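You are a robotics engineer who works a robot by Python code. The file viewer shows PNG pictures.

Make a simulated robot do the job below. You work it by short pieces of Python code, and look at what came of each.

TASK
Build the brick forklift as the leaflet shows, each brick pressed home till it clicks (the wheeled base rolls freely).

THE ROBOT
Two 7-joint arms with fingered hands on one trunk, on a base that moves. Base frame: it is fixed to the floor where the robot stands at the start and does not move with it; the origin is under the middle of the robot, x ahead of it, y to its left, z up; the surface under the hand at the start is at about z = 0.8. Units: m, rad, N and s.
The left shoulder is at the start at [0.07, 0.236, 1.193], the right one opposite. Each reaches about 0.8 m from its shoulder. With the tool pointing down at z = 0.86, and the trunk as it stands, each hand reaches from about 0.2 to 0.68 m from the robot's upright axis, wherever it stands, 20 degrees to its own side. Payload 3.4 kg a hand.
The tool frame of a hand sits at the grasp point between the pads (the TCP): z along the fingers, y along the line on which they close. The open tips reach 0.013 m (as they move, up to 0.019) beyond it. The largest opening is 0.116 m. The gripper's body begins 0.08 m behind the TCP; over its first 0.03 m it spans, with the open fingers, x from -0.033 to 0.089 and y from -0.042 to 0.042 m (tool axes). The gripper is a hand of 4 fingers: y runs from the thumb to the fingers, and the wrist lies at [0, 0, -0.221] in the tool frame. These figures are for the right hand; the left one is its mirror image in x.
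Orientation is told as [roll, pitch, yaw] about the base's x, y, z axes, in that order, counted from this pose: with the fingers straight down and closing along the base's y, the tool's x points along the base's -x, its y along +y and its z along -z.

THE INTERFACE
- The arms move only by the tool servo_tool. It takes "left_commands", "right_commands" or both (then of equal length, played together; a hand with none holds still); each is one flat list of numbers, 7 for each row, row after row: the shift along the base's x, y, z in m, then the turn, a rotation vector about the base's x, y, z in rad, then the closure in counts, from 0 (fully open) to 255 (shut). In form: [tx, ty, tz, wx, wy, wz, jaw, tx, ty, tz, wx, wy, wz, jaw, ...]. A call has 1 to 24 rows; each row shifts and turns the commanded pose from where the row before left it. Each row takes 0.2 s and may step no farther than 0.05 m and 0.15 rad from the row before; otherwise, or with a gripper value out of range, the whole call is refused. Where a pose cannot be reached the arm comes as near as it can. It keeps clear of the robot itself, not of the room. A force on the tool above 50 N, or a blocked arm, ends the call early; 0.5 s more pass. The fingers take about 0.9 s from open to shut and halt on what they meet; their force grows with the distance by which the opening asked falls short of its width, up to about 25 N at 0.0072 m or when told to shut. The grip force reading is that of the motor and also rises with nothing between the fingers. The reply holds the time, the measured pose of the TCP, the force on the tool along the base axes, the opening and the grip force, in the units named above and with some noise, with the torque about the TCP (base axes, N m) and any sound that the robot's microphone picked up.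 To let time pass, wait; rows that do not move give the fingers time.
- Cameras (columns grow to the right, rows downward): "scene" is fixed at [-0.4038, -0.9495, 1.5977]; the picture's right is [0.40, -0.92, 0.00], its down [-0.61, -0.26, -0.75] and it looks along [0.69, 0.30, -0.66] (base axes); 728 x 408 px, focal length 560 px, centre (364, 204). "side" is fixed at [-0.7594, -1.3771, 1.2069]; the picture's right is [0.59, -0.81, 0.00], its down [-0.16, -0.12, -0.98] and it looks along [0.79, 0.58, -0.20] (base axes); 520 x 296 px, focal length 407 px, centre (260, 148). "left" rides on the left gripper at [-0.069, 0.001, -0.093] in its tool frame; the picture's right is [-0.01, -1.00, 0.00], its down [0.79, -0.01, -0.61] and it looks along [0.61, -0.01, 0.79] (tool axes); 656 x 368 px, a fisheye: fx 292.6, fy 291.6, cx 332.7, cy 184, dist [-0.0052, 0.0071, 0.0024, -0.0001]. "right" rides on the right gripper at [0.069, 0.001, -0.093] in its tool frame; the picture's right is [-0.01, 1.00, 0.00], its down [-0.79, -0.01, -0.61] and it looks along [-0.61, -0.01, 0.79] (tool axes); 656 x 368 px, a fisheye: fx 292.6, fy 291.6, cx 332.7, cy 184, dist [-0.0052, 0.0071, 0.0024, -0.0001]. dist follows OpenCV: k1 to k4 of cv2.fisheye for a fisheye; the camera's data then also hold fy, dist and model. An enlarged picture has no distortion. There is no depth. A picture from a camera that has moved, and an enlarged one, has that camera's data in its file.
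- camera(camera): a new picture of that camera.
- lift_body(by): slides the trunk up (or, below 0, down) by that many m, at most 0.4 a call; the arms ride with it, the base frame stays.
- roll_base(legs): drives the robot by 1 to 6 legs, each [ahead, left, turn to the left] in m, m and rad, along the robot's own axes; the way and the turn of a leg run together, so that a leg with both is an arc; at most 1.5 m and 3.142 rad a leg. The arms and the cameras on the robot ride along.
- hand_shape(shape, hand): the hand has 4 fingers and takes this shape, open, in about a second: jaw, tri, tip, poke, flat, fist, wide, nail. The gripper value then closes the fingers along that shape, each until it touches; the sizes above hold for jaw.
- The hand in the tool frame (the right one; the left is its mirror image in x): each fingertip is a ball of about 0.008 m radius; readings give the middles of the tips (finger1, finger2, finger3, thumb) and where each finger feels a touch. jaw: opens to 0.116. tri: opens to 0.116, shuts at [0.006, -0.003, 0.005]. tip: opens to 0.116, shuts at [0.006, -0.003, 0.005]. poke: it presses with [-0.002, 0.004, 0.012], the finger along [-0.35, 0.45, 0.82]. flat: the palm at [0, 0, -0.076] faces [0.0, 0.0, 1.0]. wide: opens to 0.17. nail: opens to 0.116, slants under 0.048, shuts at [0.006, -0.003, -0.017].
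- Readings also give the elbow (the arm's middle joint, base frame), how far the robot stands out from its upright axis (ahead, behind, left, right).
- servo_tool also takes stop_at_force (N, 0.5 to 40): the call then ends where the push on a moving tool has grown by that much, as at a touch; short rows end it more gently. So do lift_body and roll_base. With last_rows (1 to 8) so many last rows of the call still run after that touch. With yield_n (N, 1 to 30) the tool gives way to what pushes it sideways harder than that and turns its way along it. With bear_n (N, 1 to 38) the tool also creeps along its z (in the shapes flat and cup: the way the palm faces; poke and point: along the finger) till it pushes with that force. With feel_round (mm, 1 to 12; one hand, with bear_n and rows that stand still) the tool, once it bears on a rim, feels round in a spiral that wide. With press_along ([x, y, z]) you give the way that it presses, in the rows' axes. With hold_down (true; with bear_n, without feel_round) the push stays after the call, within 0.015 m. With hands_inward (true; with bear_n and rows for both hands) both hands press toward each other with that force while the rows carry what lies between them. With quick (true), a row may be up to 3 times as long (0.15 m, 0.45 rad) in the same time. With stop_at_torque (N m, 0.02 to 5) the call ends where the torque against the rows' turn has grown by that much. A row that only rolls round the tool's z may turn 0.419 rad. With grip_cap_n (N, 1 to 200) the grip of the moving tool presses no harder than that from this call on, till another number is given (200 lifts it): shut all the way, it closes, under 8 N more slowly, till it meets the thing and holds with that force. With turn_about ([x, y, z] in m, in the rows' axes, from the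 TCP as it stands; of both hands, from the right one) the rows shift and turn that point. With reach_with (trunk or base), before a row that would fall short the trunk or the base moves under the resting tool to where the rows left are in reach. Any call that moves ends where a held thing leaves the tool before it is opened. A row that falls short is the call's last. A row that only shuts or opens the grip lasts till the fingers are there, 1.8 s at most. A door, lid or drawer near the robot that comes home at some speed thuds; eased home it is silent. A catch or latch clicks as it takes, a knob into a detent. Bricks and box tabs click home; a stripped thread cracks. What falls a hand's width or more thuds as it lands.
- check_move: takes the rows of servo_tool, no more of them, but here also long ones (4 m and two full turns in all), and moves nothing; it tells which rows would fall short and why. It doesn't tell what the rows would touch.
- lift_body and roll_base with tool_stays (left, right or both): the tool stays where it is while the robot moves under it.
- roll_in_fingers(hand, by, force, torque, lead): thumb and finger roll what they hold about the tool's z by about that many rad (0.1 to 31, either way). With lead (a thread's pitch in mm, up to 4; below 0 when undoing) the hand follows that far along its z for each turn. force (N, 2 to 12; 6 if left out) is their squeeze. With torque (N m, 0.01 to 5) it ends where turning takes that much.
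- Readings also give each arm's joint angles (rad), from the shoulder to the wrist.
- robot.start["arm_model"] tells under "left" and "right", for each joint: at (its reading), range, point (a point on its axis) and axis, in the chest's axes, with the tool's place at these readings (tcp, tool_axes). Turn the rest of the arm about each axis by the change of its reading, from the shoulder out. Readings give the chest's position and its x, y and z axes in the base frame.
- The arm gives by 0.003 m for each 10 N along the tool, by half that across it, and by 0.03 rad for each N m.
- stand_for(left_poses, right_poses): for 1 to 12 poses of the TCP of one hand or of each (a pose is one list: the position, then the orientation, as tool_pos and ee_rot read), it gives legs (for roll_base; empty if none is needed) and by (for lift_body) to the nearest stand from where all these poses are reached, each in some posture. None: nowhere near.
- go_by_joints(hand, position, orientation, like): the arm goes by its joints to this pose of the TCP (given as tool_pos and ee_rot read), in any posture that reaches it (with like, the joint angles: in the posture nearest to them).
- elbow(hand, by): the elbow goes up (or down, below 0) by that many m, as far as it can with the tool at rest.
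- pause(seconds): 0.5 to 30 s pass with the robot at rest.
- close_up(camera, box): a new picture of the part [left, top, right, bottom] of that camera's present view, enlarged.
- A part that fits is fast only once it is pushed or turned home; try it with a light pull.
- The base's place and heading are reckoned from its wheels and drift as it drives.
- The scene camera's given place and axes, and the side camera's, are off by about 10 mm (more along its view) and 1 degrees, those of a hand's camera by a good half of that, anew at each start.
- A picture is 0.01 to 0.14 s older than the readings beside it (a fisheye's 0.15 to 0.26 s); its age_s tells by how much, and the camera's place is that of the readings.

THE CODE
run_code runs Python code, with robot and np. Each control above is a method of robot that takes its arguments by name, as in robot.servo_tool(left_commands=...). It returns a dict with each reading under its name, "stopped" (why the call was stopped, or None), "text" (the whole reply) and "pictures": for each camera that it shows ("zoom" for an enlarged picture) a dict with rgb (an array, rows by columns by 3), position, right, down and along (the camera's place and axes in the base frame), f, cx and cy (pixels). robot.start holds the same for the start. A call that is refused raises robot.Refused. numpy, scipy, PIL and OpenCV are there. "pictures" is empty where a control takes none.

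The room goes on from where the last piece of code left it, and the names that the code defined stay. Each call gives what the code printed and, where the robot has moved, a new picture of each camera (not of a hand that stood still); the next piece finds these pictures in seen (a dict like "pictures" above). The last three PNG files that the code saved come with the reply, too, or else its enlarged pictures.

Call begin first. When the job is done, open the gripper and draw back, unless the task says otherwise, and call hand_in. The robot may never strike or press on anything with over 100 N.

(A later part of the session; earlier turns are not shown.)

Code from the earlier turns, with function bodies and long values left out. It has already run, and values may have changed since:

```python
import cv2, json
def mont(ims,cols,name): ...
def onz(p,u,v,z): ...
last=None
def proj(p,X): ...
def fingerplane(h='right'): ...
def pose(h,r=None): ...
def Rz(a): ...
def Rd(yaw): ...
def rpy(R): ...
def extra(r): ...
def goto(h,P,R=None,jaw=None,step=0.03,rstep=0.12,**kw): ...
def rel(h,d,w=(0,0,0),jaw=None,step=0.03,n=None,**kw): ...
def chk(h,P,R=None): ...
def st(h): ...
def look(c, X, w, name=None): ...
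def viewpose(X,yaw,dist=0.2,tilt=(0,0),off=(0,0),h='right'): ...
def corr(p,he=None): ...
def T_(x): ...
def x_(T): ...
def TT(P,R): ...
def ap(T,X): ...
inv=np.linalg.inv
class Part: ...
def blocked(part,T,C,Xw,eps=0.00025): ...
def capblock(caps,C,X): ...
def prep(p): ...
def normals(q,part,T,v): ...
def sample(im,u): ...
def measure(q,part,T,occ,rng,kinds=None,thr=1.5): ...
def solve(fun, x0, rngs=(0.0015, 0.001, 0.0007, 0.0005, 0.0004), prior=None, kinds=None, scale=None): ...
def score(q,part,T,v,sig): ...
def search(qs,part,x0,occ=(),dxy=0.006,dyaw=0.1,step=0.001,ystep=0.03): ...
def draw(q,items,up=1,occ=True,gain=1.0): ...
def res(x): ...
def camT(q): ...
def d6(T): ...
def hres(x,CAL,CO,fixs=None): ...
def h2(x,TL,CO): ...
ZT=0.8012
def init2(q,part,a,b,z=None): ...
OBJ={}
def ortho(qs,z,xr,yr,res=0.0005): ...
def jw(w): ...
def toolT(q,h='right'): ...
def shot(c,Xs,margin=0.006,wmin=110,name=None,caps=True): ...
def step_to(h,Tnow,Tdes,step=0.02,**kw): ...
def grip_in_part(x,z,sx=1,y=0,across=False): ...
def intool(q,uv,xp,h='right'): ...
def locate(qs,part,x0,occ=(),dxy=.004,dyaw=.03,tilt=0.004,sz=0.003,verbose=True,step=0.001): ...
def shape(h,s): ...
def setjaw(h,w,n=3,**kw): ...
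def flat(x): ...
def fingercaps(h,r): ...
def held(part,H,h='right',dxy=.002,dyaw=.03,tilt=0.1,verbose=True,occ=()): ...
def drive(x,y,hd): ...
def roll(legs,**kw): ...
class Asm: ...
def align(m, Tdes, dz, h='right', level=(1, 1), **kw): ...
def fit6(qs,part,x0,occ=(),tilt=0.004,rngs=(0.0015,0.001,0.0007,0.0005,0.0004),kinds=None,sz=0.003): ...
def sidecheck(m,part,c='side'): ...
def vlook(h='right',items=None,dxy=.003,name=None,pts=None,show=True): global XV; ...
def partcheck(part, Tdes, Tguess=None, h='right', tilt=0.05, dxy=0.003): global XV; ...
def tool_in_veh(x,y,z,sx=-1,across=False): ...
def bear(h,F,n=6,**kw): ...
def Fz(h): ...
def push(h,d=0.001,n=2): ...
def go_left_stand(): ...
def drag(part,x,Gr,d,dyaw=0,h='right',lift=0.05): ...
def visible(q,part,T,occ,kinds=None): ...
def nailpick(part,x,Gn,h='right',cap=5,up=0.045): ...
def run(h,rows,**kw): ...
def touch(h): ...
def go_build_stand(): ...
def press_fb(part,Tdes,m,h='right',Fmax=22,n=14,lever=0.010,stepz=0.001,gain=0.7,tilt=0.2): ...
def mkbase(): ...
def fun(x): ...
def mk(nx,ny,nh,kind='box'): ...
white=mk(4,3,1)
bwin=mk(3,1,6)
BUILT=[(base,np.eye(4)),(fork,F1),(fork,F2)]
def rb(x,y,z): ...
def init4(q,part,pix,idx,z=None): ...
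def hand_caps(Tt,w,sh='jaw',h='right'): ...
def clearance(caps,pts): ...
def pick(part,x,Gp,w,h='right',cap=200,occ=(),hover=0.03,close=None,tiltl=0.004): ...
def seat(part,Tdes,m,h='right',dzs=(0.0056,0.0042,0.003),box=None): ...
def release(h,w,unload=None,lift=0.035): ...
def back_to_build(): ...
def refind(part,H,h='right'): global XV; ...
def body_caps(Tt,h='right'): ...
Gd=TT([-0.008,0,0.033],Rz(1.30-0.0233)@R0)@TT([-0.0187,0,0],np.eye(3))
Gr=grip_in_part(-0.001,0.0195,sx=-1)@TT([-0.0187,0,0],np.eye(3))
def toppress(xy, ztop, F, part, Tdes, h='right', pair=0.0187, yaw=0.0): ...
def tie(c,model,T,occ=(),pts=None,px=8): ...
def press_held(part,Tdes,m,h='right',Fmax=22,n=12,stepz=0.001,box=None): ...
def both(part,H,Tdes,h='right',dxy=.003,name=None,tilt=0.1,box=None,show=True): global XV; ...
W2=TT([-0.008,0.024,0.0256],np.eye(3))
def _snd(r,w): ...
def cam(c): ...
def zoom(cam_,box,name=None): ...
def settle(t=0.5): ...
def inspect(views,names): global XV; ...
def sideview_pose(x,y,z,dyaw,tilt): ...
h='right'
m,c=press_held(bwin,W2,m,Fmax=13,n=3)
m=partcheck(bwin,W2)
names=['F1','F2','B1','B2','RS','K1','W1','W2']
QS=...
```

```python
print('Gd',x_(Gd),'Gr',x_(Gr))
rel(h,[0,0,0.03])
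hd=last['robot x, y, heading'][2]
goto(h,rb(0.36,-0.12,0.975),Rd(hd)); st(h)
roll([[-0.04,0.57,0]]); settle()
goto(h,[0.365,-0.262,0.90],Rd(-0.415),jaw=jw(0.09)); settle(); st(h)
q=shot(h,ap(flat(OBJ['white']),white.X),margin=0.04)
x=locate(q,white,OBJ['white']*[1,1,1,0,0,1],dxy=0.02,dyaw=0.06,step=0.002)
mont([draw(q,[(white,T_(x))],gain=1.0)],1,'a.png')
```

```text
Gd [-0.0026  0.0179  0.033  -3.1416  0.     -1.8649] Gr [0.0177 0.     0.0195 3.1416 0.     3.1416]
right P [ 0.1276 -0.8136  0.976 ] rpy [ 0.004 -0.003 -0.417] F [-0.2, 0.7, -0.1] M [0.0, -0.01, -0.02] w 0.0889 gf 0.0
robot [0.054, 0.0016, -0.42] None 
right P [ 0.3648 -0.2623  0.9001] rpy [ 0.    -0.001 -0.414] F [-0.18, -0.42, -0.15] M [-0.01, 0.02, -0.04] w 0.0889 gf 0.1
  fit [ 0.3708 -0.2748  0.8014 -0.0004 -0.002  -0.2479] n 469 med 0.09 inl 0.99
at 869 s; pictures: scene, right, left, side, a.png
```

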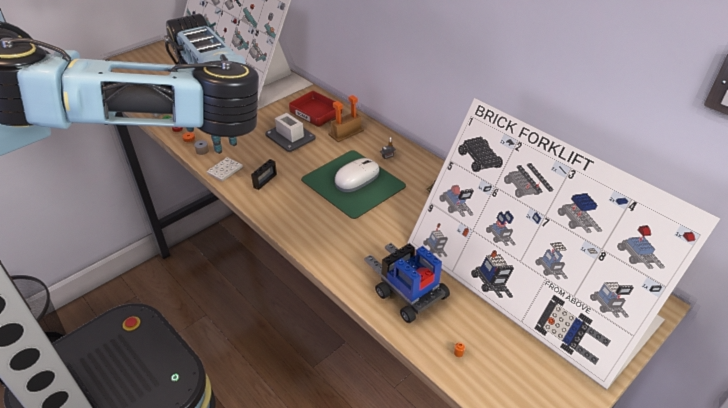

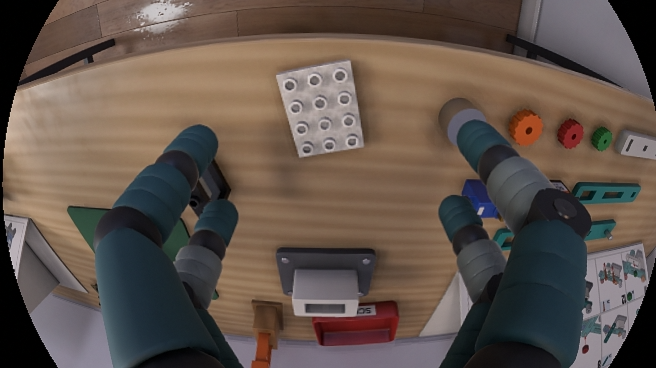

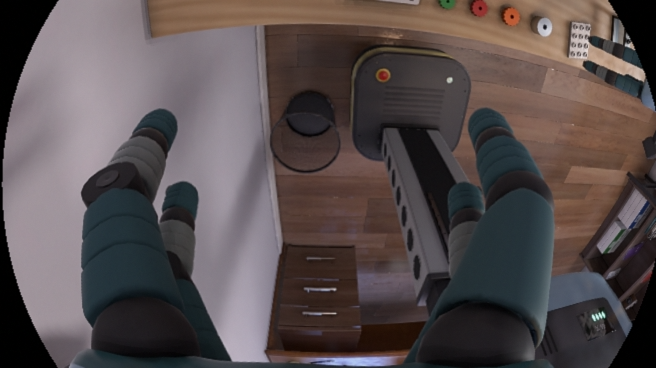

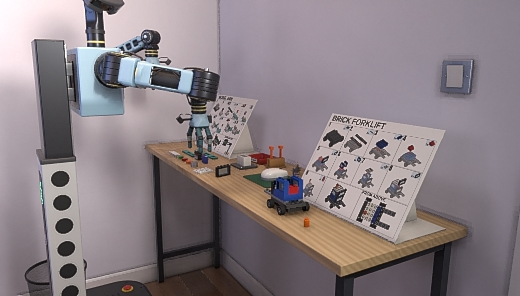

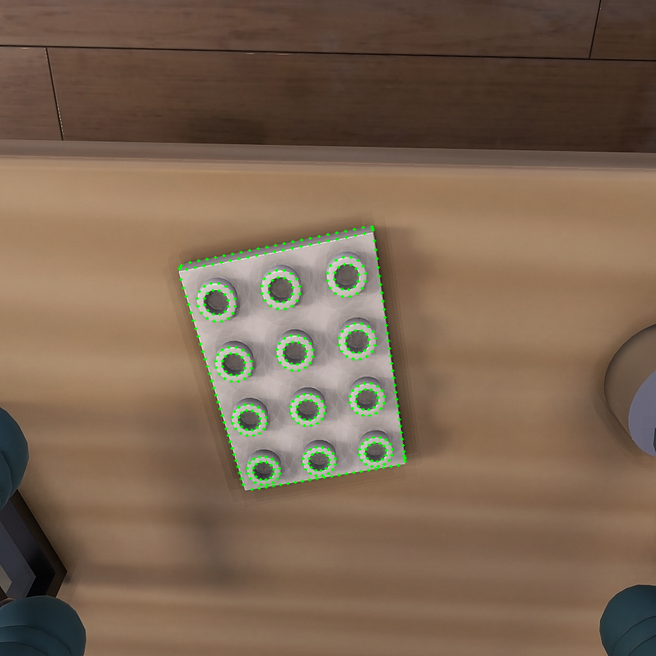

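```python
xp_=x.copy()
g=q['rgb'].astype(float).mean(2)
for u in (30,330,620):
    print(u,[ (v,int(g[v,u-10:u+10].mean())) for v in range(136,178,2)])
e1=onz(q,30,158,ZT); e2=onz(q,620,170,ZT); print(e1,e2,np.arctan2(*(e2-e1)[1::-1])-np.pi/2, q['position'])
qe=shot(h,np.array([(e1+e2)/2]),margin=0.012,wmin=60); mont([qe['rgb']],1,'a.png')
```

```text
30 [(136, 78), (138, 76), (140, 101), (142, 103), (144, 103), (146, 100), (148, 95), (150, 92), (152, 92), (154, 94), (156, 120), (158, 116), (160, 134), (162, 134), (164, 134), (166, 138), (168, 141), (170, 138), (172, 139), (174, 140), (176, 142)]
330 [(136, 45), (138, 45), (140, 43), (142, 48), (144, 46), (146, 82), (148, 86), (150, 90), (152, 95), (154, 95), (156, 94), (158, 93), (160, 93), (162, 112), (164, 107), (166, 124), (168, 125), (170, 127), (172, 129), (174, 129), (176, 125)]
620 [(136, 39), (138, 39), (140, 39), (142, 38), (144, 38), (146, 39), (148, 38), (150, 37), (152, 74), (154, 83), (156, 82), (158, 80), (160, 80), (162, 82), (164, 87), (166, 93), (168, 113), (170, 109), (172, 125), (174, 128), (176, 130)]
[ 0.2996 -0.3093  0.8012] [ 0.3591 -0.1871  0.8012] -0.45335255038689914 [ 0.3021 -0.2367  0.9876]
at 869 s; pictures: a.png
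```

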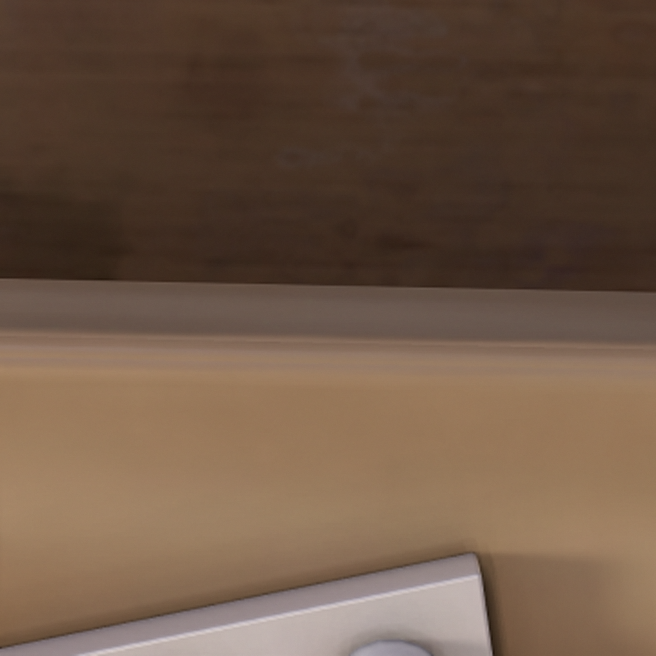

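```python
EA=np.arctan2(*(e2-e1)[1::-1])-np.pi/2; EN=np.array([np.cos(EA),np.sin(EA),0]); EP=e1.copy()
def inside(x): return (np.r_[x[:2],ZT]-EP)@EN
print(inside(xp_))
Gdr=grip_in_part(0.016,0.0245,sx=-1,across=True); print(rpy((flat(xp_)@Gdr)[:3,:3]))
def plan(x,dist):
    xd=x.copy(); xd[:3]+=EN*(dist-inside(x)); xd[5]=EA
    d=(flat(xd)@Gdr)[:3,3]-(flat(x)@Gdr)[:3,3]; return d[:2],EA-x[5]
d,dy=plan(xp_,0.025); print(d,dy)
Td=flat(xp_)@Gdr; t=chk(h,Td[:3,3],Td[:3,:3]); print(t[:200])
if t.startswith('every'):
    xp_,q=drag(white,xp_,Gdr,d,dy,lift=0.04); print('inside',inside(xp_),'yaw off',xp_[5]-EA)
    mont([draw(q,[(white,T_(xp_))])],1,'a.png')
```

```text
0.048865801543789604
[0.     0.     1.3229]
[-0.0226  0.0074] -0.2054264048008599
every row is in reach
right fingertips at the last pose, as now bent (base frame): [[0.331, -0.284, 0.822], [0.34, -0.247, 0.822], [0.443, -0.273, 0.822], [0.434, -0.309, 0.822]]
  fit [ 0.3696 -0.2728  0.801   0.0009 -0.0036 -0.2492] n 215 med 0.17 inl 0.93
  move mm [  0.8788   1.3064 -26.1521] mrad [-0.4776  4.0214 -2.6834]
  STOPPED stopped in row 16 (right hand): the force on the tool changed by as much as was asked; the commanded pose now 
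right P [ 0.3882 -0.2775  0.8246] rpy [-0.003  0.001  1.318] F [0.46, -0.64, 1.32] M [-0.03, 0.02, 0.0] w 0.0041 gf 0.0
right P [ 0.3647 -0.2702  0.8239] rpy [0.004 0.002 1.117] F [0.88, -0.11, 2.05] M [0.0, 0.04, -0.02] w 0.0045 gf 0.1
  fit [ 0.3467 -0.2636  0.7999  0.0012 -0.0002 -0.3504] n 167 med 0.83 inl 0.54
inside 0.022378650047236465 yaw off 0.10294709026335691
at 886 s; pictures: scene, right, side, a.png
```

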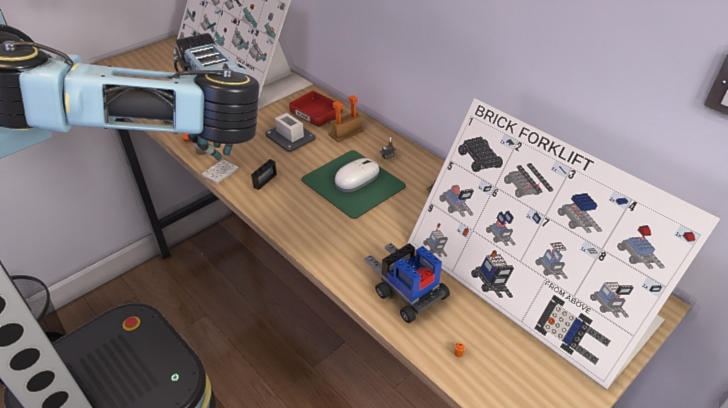

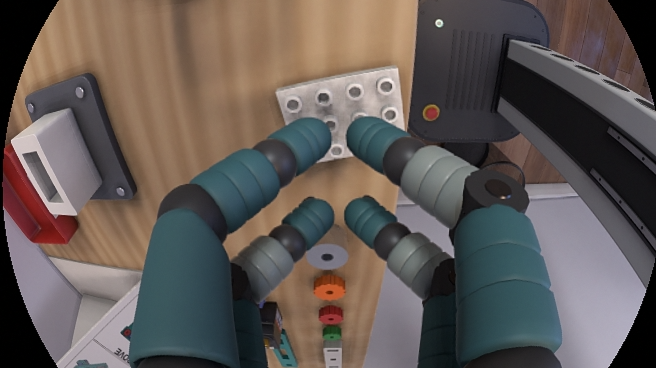

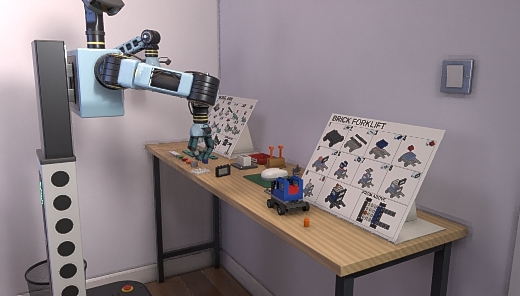

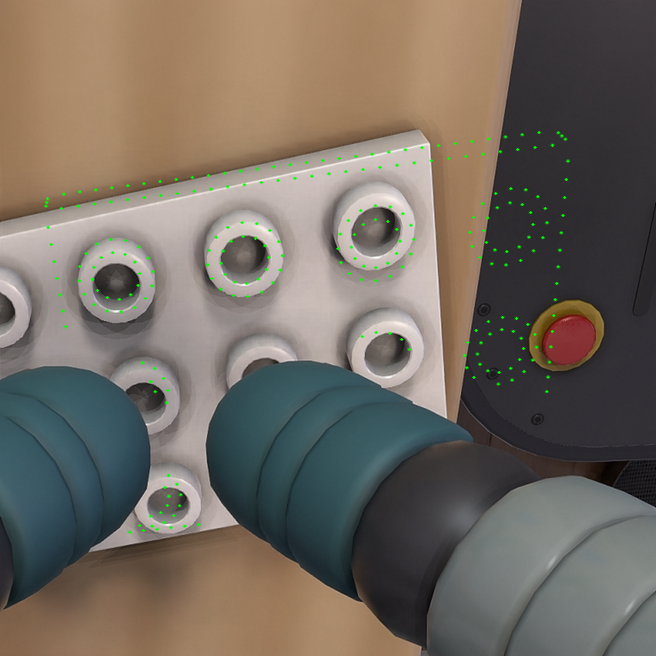

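```python
goto(h,[0.362,-0.268,0.885],Rd(-0.25),jaw=jw(0.062)); settle()
x0=xp_.copy(); x0[:2]+=EN[:2]*0.016; x0[5]=-0.25
q=shot(h,ap(flat(x0),white.X),margin=0.02); xp_=locate(q,white,x0*[1,1,1,0,0,1],dxy=0.008,dyaw=0.1,step=0.0015)
print('inside',inside(xp_),'yaw off',xp_[5]-EA)
mont([draw(q,[(white,T_(xp_))])],1,'a.png')
```

```text
fit [ 0.3605 -0.2699  0.8022 -0.0012 -0.0012 -0.2637] n 469 med 0.11 inl 0.97
inside 0.037484600413773106 yaw off 0.1896299320243265
at 890 s; pictures: scene, right, side, a.png
```

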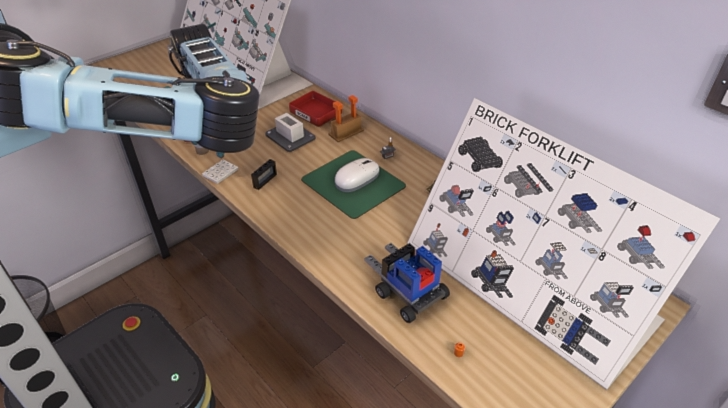

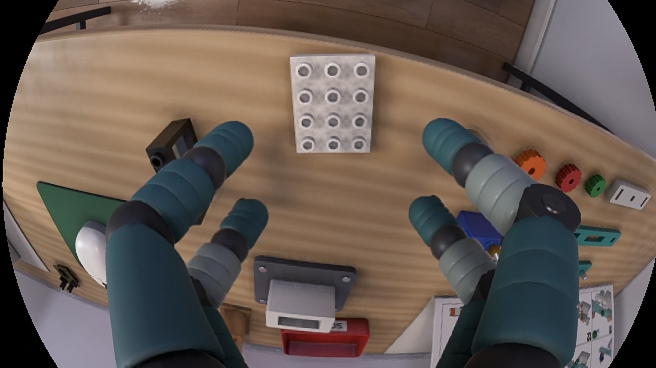

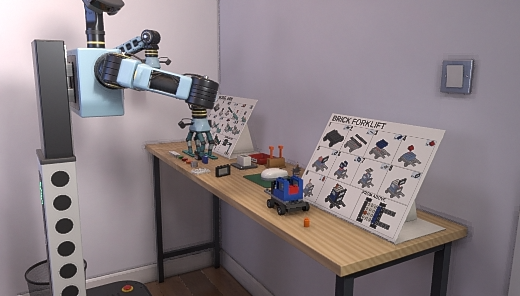

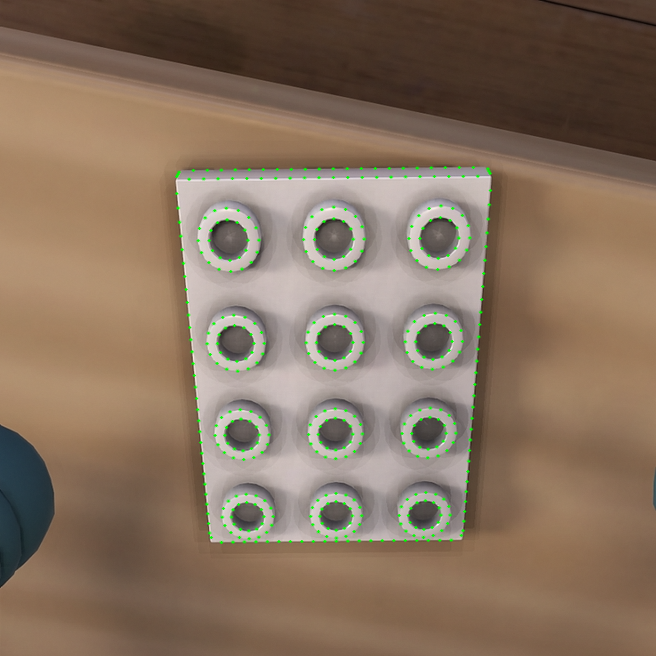

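```python
Gs=grip_in_part(0.005,0.0155,sx=-1)
Td=flat(xp_)@Gs; print(Td[:3,3],rpy(Td[:3,:3]))
goto(h,Td[:3,3]+[0,0,0.02],Td[:3,:3],jaw=jw(0.058),step=0.012,stop_at_force=4); settle()
q=shot(h,ap(flat(xp_),white.X)); xp_=locate(q,white,xp_*[1,1,1,0,0,1]); Td=flat(xp_)@Gs; Td[2,3]+=0.002
step_to(h,toolT(q,h),Td,step=0.004,stop_at_force=3); settle()
q=shot(h,ap(flat(xp_),white.X)); xp_=locate(q,white,xp_*[1,1,1,0,0,1]); Td=flat(xp_)@Gs
step_to(h,toolT(q,h),Td,step=0.001,stop_at_force=2); settle(); st(h)
run(h,[[0,0,0,0,0,0,jw(0.040)]]*4,grip_cap_n=5); settle(); st(h); touch(h)
q=shot(h,ap(flat(xp_),white.X),margin=0.015); xp_=locate(q,white,xp_*[1,1,1,0,0,1],tilt=0.03); H=inv(toolT(q,h))@T_(xp_); print('tool in part',x_(inv(H)))
mont([draw(q,[(white,T_(xp_))])],1,'a.png')
```

```text
[ 0.3653 -0.2712  0.8177] [ 0.      0.     -0.2637]
  fit [ 0.3592 -0.269   0.801  -0.0007 -0.0028 -0.2644] n 468 med 0.18 inl 0.92
  move mm [  0.6755   0.254  -18.6884] mrad [-0.7374  4.5677 -3.4973]
  fit [ 0.3602 -0.2691  0.8014 -0.0008 -0.0006 -0.2657] n 463 med 0.18 inl 0.93
  move mm [-0.2144 -0.4943 -2.9061] mrad [-1.2187 -2.8072 -1.1597]
right P [ 0.3648 -0.2731  0.8173] rpy [-0.002  0.    -0.265] F [-0.42, -0.02, -0.09] M [0.02, -0.01, -0.02] w 0.0569 gf 0.0
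right P [ 0.3663 -0.2726  0.8177] rpy [ 0.     0.    -0.265] F [0.08, 0.29, 2.3] M [-0.02, -0.03, 0.03] w 0.0384 gf 0.5
  touch [[0.0169, 0.0208, 0.0087], [-0.0186, 0.0211, 0.0086], [-0.0173, -0.0214, 0.008], [0.0184, -0.024, 0.0114]]
  fit [ 0.359  -0.2701  0.8014 -0.0005 -0.0027 -0.2526] n 381 med 0.19 inl 0.94
tool in part [ 0.0046  0.0008  0.0162  3.1404 -0.0037  3.1303]
at 899 s; pictures: scene, right, side, a.png
```

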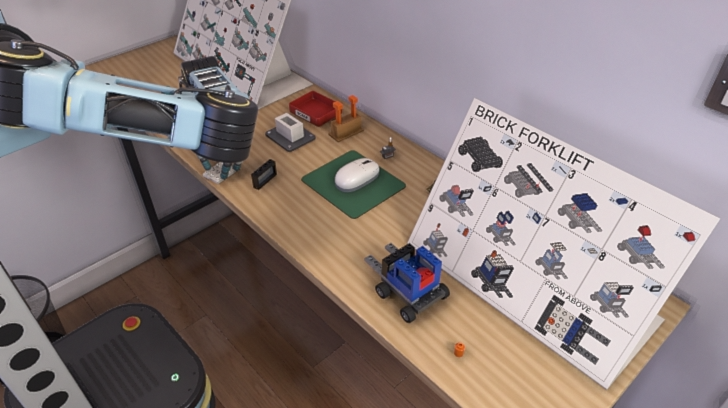

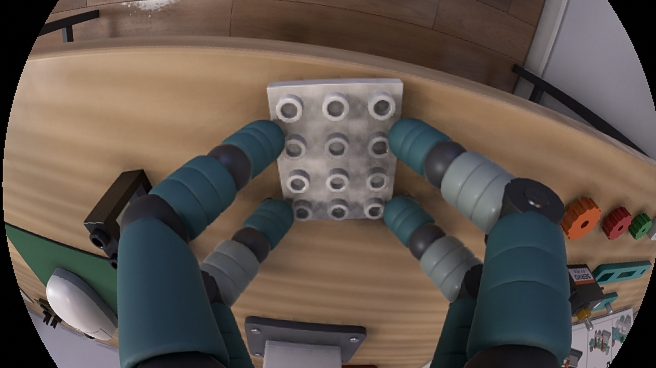

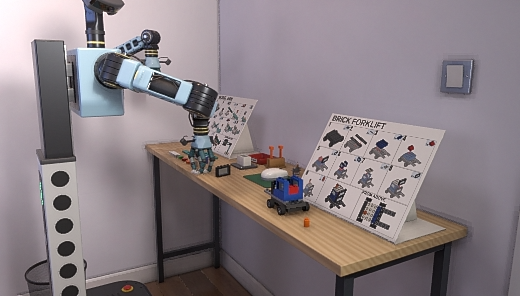

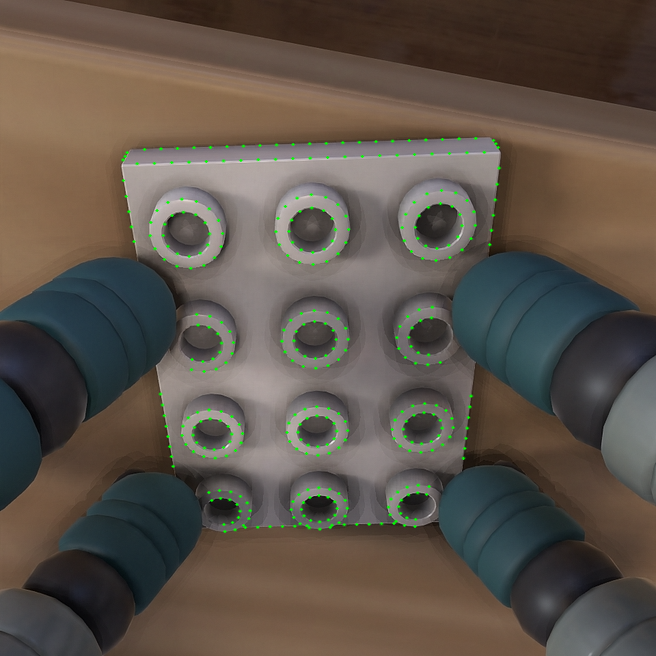

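```python
print(np.round(last['right_fingertips'],4))
run(h,[[0,0,0,0,0,0,jw(0.036)]]*4,grip_cap_n=5); settle(); st(h); touch(h)
def slide(dist):
    global xp_,H,q
    q=shot(h,ap(flat(xp_),white.X),margin=0.015); xp_=locate(q,white,xp_*[1,1,1,0,0,1],tilt=0.03); Tt=toolT(q,h); H=inv(Tt)@T_(xp_)
    xd=xp_.copy(); xd[:3]+=EN*(dist-inside(xp_)); xd[5]=EA
    D=flat(xd)@inv(flat(xp_)); Tn=D@Tt; d=Tn[:3,3]-Tt[:3,3]
    rel(h,[d[0],d[1],0],[0,0,EA-xp_[5]],n=14); settle(); st(h)
    Tg=TT(*pose(h))@H
    q=shot(h,ap(Tg,white.X),margin=0.015); xp_=locate(q,white,x_(toolT(q,h)@H)*[1,1,1,0,0,1],tilt=0.03,dxy=0.006,dyaw=0.1); H=inv(toolT(q,h))@T_(xp_)
    print('inside',inside(xp_),'yaw off',xp_[5]-EA,'tool in part',x_(inv(H)))
slide(0.025)
mont([draw(q,[(white,T_(xp_))])],1,'a.png')
```

```text
[[ 0.0194  0.0263  0.0039]
 [-0.0192  0.0269  0.0057]
 [-0.0193 -0.0264  0.0052]
 [ 0.0193 -0.0259  0.0044]]
right P [ 0.366  -0.2721  0.8182] rpy [-0.002  0.    -0.265] F [-0.77, 0.03, 4.23] M [-0.01, -0.04, -0.06] w 0.036 gf 2.2
  touch [[0.0164, 0.0189, 0.0077], [-0.0189, 0.0197, 0.008], [-0.0192, -0.021, 0.0078], [0.0148, -0.0206, 0.0074]]
  fit [ 0.3589 -0.2701  0.8015 -0.0005 -0.0034 -0.2522] n 359 med 0.20 inl 0.93
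right P [ 0.3544 -0.2672  0.8177] rpy [-0.008  0.002 -0.469] F [0.24, -0.51, 4.16] M [-0.02, 0.08, 0.02] w 0.0348 gf 0.9
  fit [ 0.3507 -0.2682  0.8007 -0.0032  0.0003 -0.4131] n 353 med 0.21 inl 0.94
inside 0.02799793172181905 yaw off 0.04029325264465805 tool in part [ 0.0025  0.0018  0.0165 -3.1367 -0.0017  3.0879]
at 905 s; pictures: scene, right, side, a.png
```

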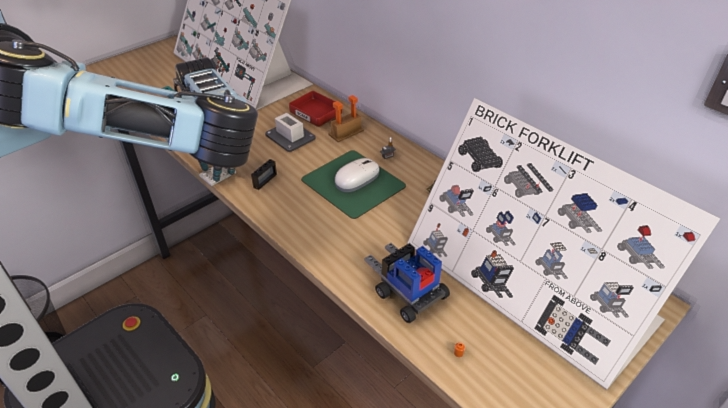

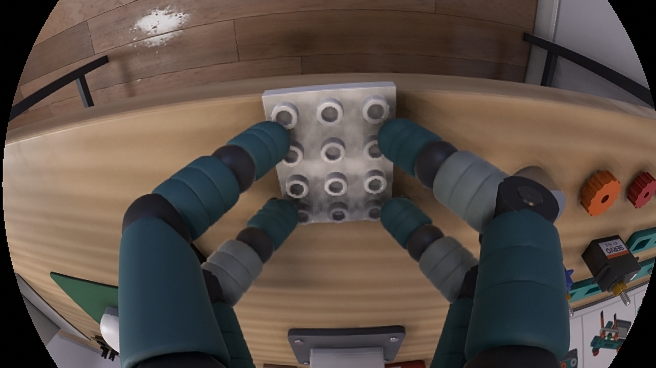

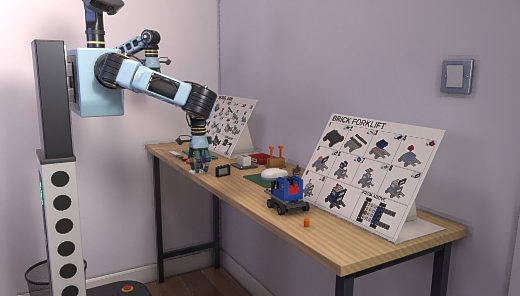

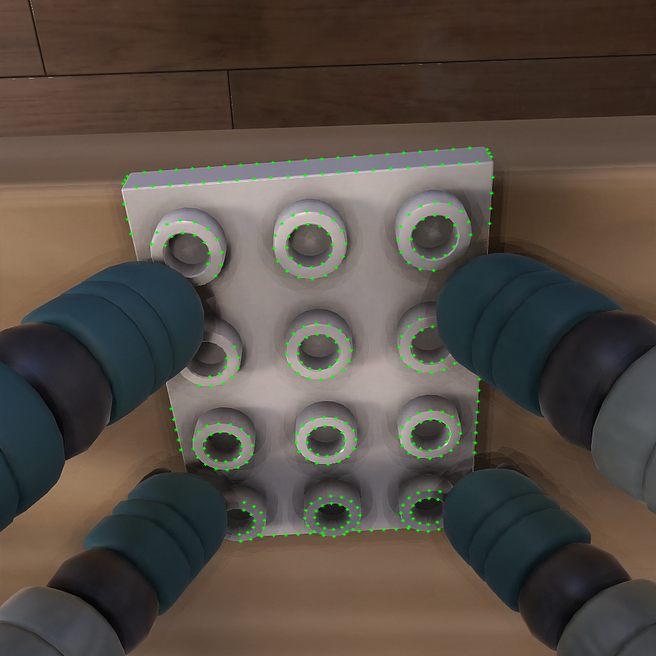

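```python
run(h,[[0,0,0,0,0,0,jw(v)] for v in (0.04,0.045,0.05,0.056,0.056)],grip_cap_n=200); settle(); touch(h)
rel(h,[0,0,0.022],n=4); settle()
q=shot(h,ap(flat(xp_),white.X),margin=0.015); xp_=locate(q,white,xp_*[1,1,1,0,0,1]); print('inside',inside(xp_),'yaw off',xp_[5]-EA)
xd=xp_.copy(); xd[5]=EA
Gp_=grip_in_part(0.064,0.0152,sx=-1); Td=flat(xd)@Gp_
goto(h,Td[:3,3]+[0,0,0.022],Td[:3,:3],jaw=jw(0.018),step=0.012); settle()
q=shot(h,ap(flat(xp_),white.X),margin=0.015); xp_=locate(q,white,xp_*[1,1,1,0,0,1]); xd=xp_.copy(); xd[5]=EA; Td=flat(xd)@Gp_
print('inside',inside(xp_),'yaw off',xp_[5]-EA)
Td[2,3]=ZT+0.0152+0.002
step_to(h,toolT(q,h),Td,step=0.004,stop_at_force=2); settle(); st(h)
rel(h,[0,0,-0.004],n=10,stop_at_force=1.5); rel(h,[0,0,0.0007],n=2); settle(); st(h); touch(h)
q=shot(h,ap(flat(xp_),white.X),margin=0.015); xp_=locate(q,white,xp_*[1,1,1,0,0,1]); print('inside',inside(xp_),'yaw off',xp_[5]-EA,'tool in part',x_(inv(T_(xp_))@toolT(q,h)))
mont([draw(q,[(white,T_(xp_))])],1,'a.png')
```

```text
touch None
  fit [ 0.3503 -0.2685  0.8027 -0.0002 -0.001  -0.4122] n 468 med 0.18 inl 0.96
inside 0.027726768590787595 yaw off 0.04119999313598516
  fit [ 0.3514 -0.2664  0.8022 -0.0007  0.0062 -0.412 ] n 246 med 0.25 inl 0.91
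inside 0.027788663720940087 yaw off 0.04131103780684803
  move mm [  1.7451   0.1071 -21.6518] mrad [-2.8398 -0.1731 -4.1415]
right P [ 0.4094 -0.2975  0.8171] rpy [ 0.     0.003 -0.458] F [-0.4, 0.34, -0.13] M [0.0, -0.01, 0.0] w 0.0187 gf 0.1
right P [ 0.409  -0.2948  0.8145] rpy [ 0.     0.003 -0.458] F [0.11, -0.35, 0.25] M [0.0, -0.01, -0.02] w 0.0187 gf 0.0
  touch None
  fit [ 0.3525 -0.2676  0.8017 -0.0006  0.0028 -0.4114] n 246 med 0.23 inl 0.93
inside 0.029322694655369685 yaw off 0.041943555492294116 tool in part [ 0.0643 -0.0022  0.0136  3.1401  0.0019  3.0965]
at 917 s; pictures: scene, right, side, a.png
```

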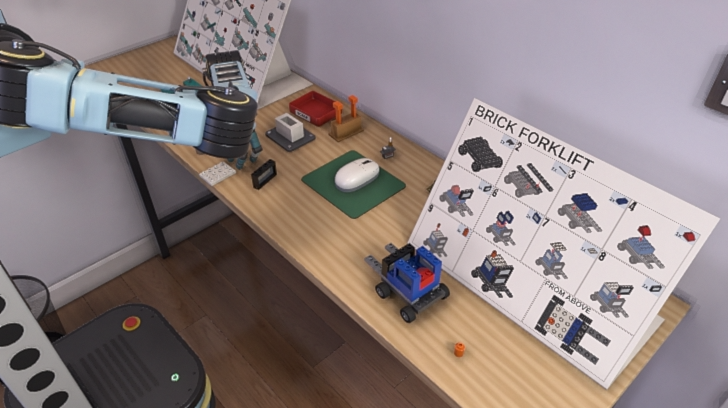

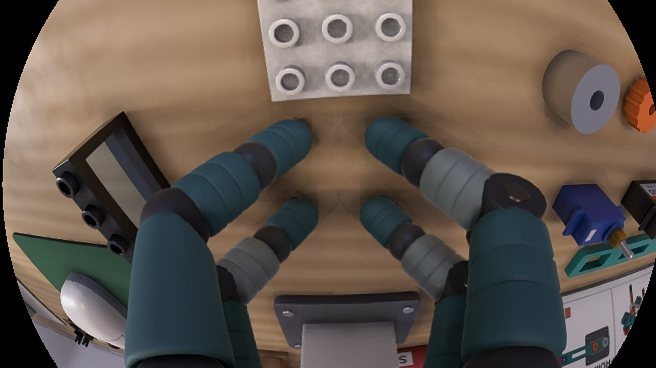

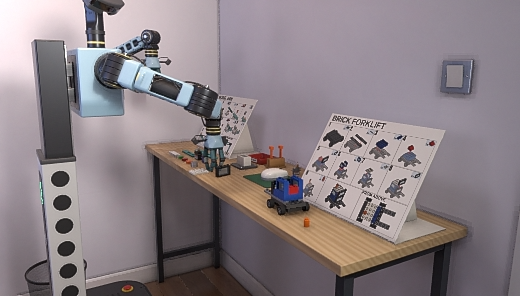

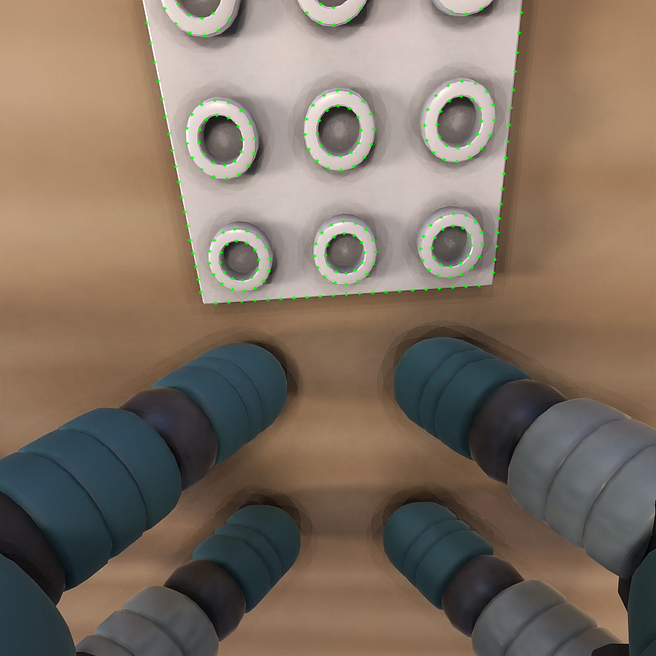

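```python
ES=np.array([-EN[1],EN[0],0])
rel(h,-EN*0.016+ES*0.001,n=16,stop_at_force=3); settle(); st(h); touch(h)
x0=xp_.copy(); x0[:3]-=EN*0.0095; x0[5]=EA
q=shot(h,ap(flat(x0),white.X),margin=0.015); xp_=locate(q,white,x0*[1,1,1,0,0,1]); print('inside',inside(xp_),'yaw off',xp_[5]-EA,'tool in part',x_(inv(T_(xp_))@toolT(q,h)))
mont([draw(q,[(white,T_(xp_))])],1,'a.png')
```

```text
right P [ 0.3959 -0.2894  0.8159] rpy [ 0.     0.003 -0.458] F [-0.08, 0.14, 0.07] M [-0.02, 0.0, 0.02] w 0.0188 gf 0.1
  touch None
  fit [ 0.3453 -0.2632  0.8016 -0.0005  0.0009 -0.4508] n 303 med 0.24 inl 0.94
inside 0.02088359399963081 yaw off 0.0025087060994039567 tool in part [ 0.0563 -0.0011  0.0139  3.1406  0.0012  3.1333]
at 921 s; pictures: scene, right, side, a.png
```

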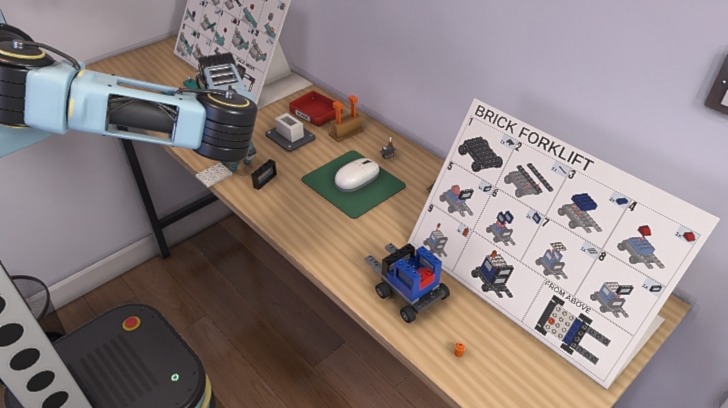

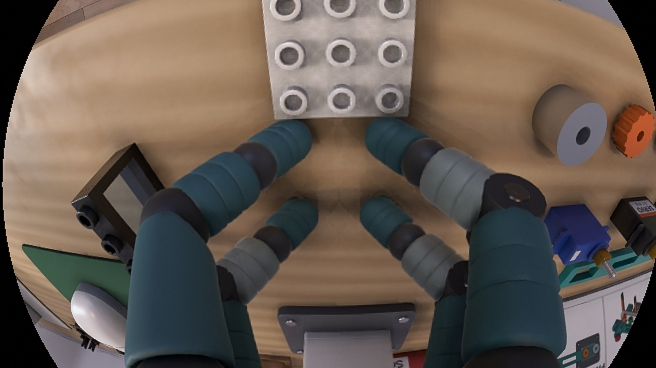

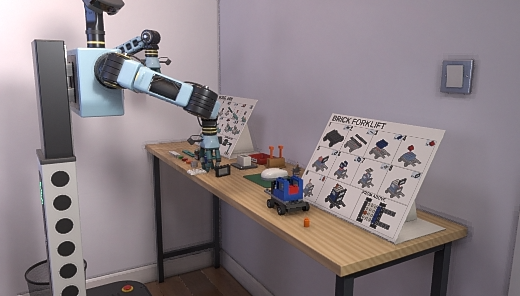

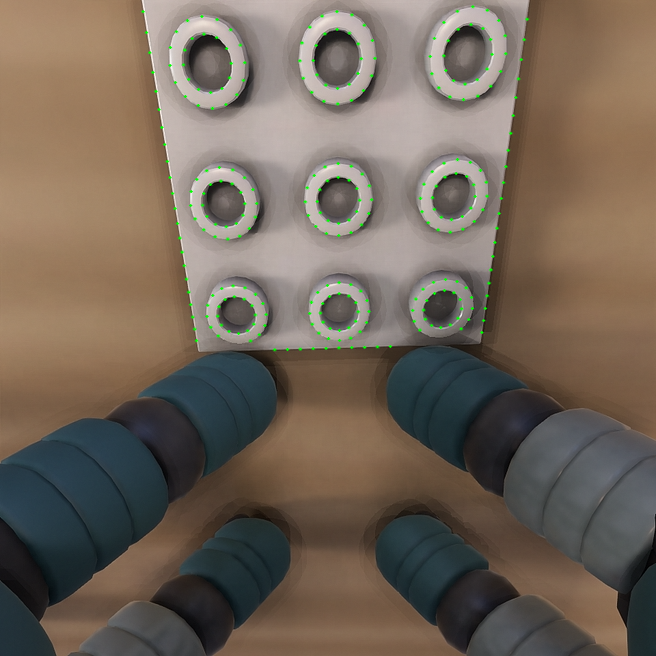

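```python
rel(h,-EN*0.007,n=12,stop_at_force=3); settle()
rel(h,EN*0.003,n=3); rel(h,[0,0,0.035],n=5)
xp_[:3]-=EN*0.007
Go=grip_in_part(-0.022,0.0082,sx=-1)@TT([0.019,0,0],np.eye(3)); print(x_(Go))
Td=flat(xp_)@Go
goto(h,Td[:3,3]+[0,0,0.04],Td[:3,:3],jaw=jw(0.06),step=0.012); settle()
q=shot(h,ap(flat(xp_),white.X),margin=0.025); xp_=locate(q,white,xp_*[1,1,1,0,0,1]); print('inside',inside(xp_),'yaw off',xp_[5]-EA,'tool in part',x_(inv(T_(xp_))@toolT(q,h)))
im=draw(q,[(white,T_(xp_))]); im=np.ascontiguousarray(im)
for s in np.arange(-0.06,0.06,0.004):
    for dd,col in ((0.0,(255,0,0)),(-0.020,(0,255,255))):
        P=ap(flat(xp_),np.array([[dd,s,0]])); u=proj(q,P)[0]; cv2.circle(im,(int(u[0]),int(u[1])),1,col,-1)
mont([im],1,'a.png')
```

```text
[-0.041   0.      0.0082  3.1416  0.      3.1416]
  fit [ 0.3376 -0.2591  0.8028 -0.0006 -0.0024 -0.4485] n 460 med 0.19 inl 0.97
inside 0.012211230463440564 yaw off 0.004867142299620986 tool in part [-0.0402  0.0007  0.049   3.1415  0.0015  3.1385]
at 930 s; pictures: scene, right, side, a.png
```

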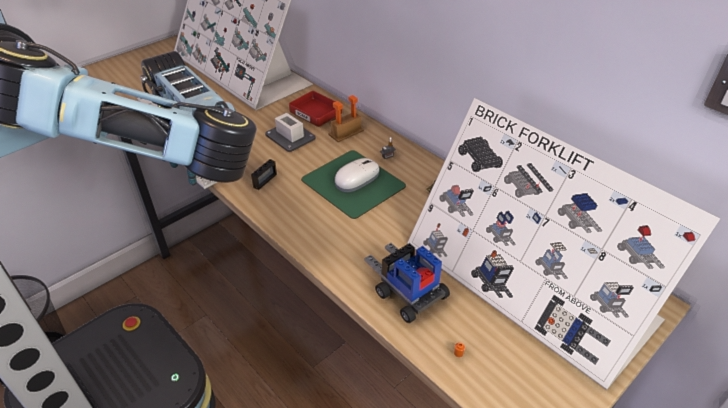

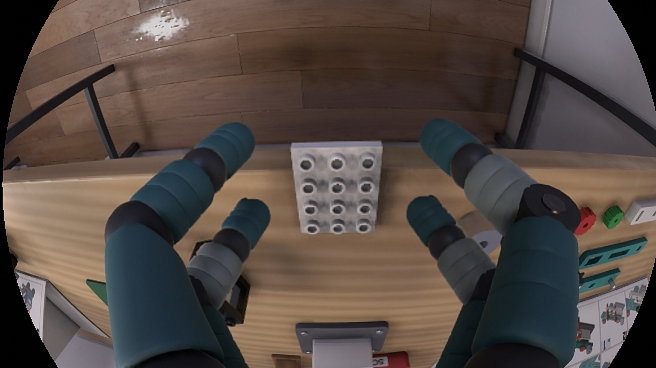

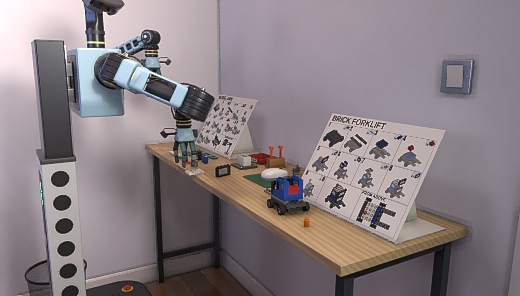

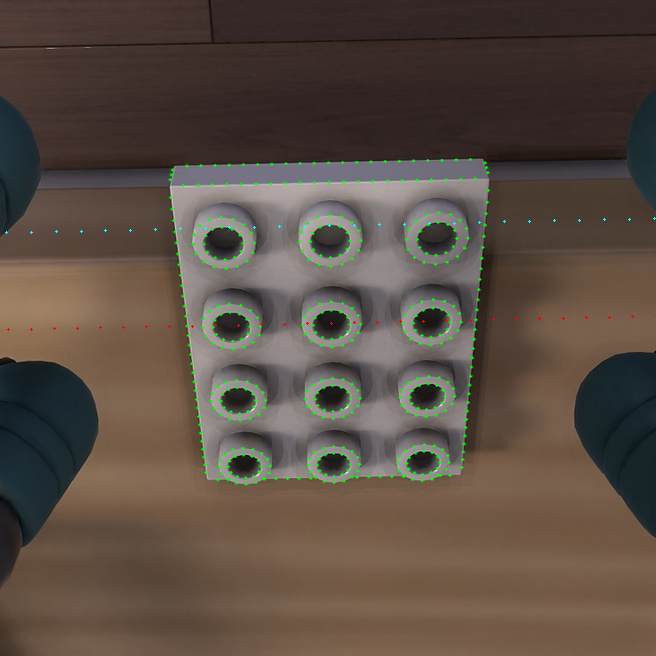

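```python
Go=grip_in_part(-0.0235,0.0077,sx=-1)@TT([0.019,0,0],np.eye(3))
Td=flat(xp_)@Go; Td[2,3]+=0.012
step_to(h,toolT(q,h),Td,step=0.007,stop_at_force=2); settle()
for dz in (0.003,0.0):
    q=shot(h,ap(flat(xp_),white.X)); xp_=locate(q,white,xp_*[1,1,1,0,0,1]); Td=flat(xp_)@Go; Td[2,3]+=dz
    r=step_to(h,toolT(q,h),Td,step=0.002,stop_at_force=2); settle(); st(h); touch(h)
    if r['stopped']: break
q=shot(h,ap(flat(xp_),white.X),margin=0.02); xp_=locate(q,white,xp_*[1,1,1,0,0,1]); print('tool in part',x_(inv(T_(xp_))@toolT(q,h)))
print(np.round(last['right_fingertips'],4))
mont([draw(q,[(white,T_(xp_))])],1,'a.png')
```

```text
move mm [ -2.309    0.2685 -29.2267] mrad [2.1073 3.3254 3.0492]
  fit [ 0.3372 -0.2589  0.8016 -0.0032 -0.0034 -0.4492] n 453 med 0.29 inl 0.87
  move mm [ 0.1792 -0.6315 -8.5159] mrad [3.0727 2.5872 1.8696]
right P [ 0.2987 -0.2429  0.8109] rpy [ 0.005  0.008 -0.444] F [-0.12, 0.27, -0.22] M [0.01, 0.03, 0.03] w 0.0594 gf 0.2
  touch None
  fit [ 0.3377 -0.2589  0.8015 -0.0002 -0.0022 -0.449 ] n 453 med 0.27 inl 0.87
  move mm [ 0.8783  0.3262 -3.1388] mrad [-8.0351 -3.5297 -6.4785]
right P [ 0.2994 -0.2406  0.8096] rpy [-0.003  0.001 -0.452] F [-0.02, 0.19, -0.12] M [0.0, -0.03, -0.02] w 0.0594 gf 0.1
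  touch None
  fit [ 0.3386 -0.2583  0.8018  0.0005 -0.0031 -0.4484] n 454 med 0.23 inl 0.94
tool in part [-0.0428  0.0001  0.008  -3.1407 -0.0032  3.1395]
[[ 0.0188  0.0382  0.0048]
 [-0.019   0.0375  0.0045]
 [-0.0192 -0.0382  0.0052]
 [ 0.0176 -0.0379  0.0039]]
at 936 s; pictures: scene, right, side, a.png
```

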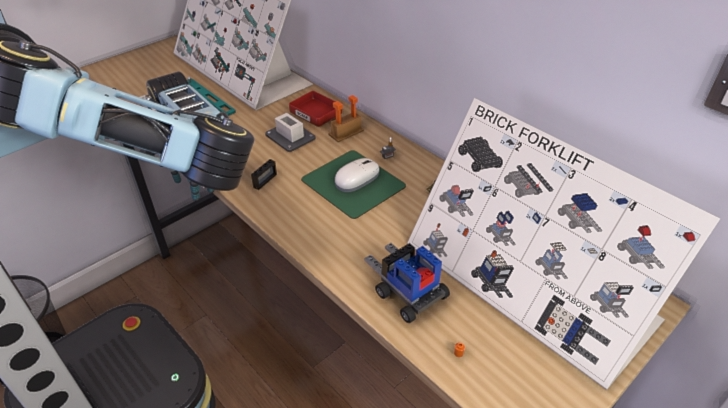

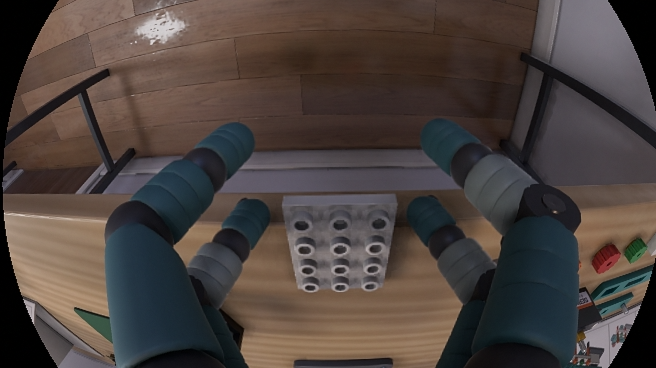

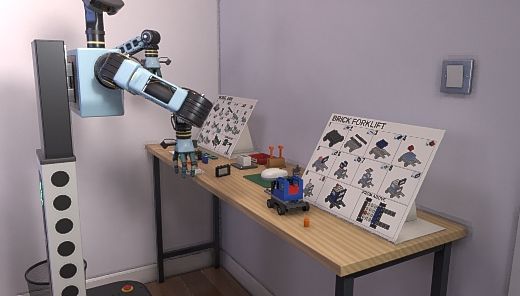

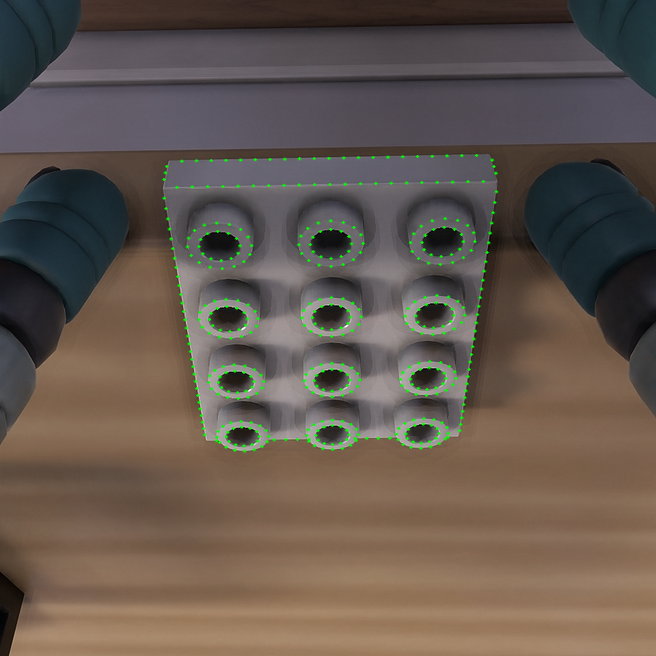

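```python
for ws in ((0.055,0.051,0.047,0.044,0.044),(0.040,0.036,0.036),(0.031,0.026,0.026)):
    run(h,[[0,0,0,0,0,0,jw(v)] for v in ws],grip_cap_n=18); settle(); st(h); touch(h)
    q=shot(h,ap(flat(xp_),white.X),margin=0.02); xp_=locate(q,white,xp_*[1,1,1,0,0,1],tilt=0.08); H=inv(toolT(q,h))@T_(xp_); print('tool in part',x_(inv(H)))
    if np.abs(xp_[3:5]).max()>0.06: break
print(np.round(last['right_fingertips'],4))
mont([draw(q,[(white,T_(xp_))])],1,'a.png')
```

```text
right P [ 0.2994 -0.2406  0.8097] rpy [-0.003  0.001 -0.452] F [0.13, 0.11, 0.23] M [0.0, 0.0, -0.01] w 0.0451 gf 0.0
  touch [None, [-0.0193, 0.0239, 0.0055], [-0.0184, -0.0242, 0.0038], None]
  fit [ 0.3386 -0.2587  0.8021  0.0001 -0.0264 -0.4441] n 442 med 0.24 inl 0.93
tool in part [-0.0428  0.0007  0.0088 -3.1411 -0.0265  3.1352]
right P [ 0.2994 -0.2407  0.8097] rpy [-0.003  0.001 -0.452] F [-0.11, -0.05, 0.07] M [0.03, 0.0, -0.01] w 0.0369 gf 0.0
  touch [None, [-0.0187, 0.024, 0.0051], [-0.0191, -0.0241, 0.0065], None]
  fit [ 0.3381 -0.2586  0.8008 -0.002  -0.0087 -0.4489] n 355 med 0.72 inl 0.64
tool in part [-0.0425  0.0005  0.0093  3.1401 -0.0086  3.14  ]
right P [ 0.2995 -0.241   0.8094] rpy [-0.003  0.001 -0.452] F [-0.03, -0.19, 0.18] M [0.0, 0.0, 0.01] w 0.0284 gf 10.2
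  touch [None, [-0.0184, 0.0243, 0.0047], [-0.0182, -0.0226, 0.0052], None]
  fit [ 0.3378 -0.2586  0.8009 -0.0018  0.008  -0.4594] n 378 med 0.88 inl 0.57
tool in part [-0.0422 -0.0001  0.0082  3.1402  0.0081 -3.1328]
[[ 0.0188  0.0057 -0.001 ]
 [-0.019   0.0291  0.0056]
 [-0.0191 -0.028   0.0048]
 [ 0.0184 -0.0115  0.0016]]
at 942 s; pictures: scene, right, side, a.png
```

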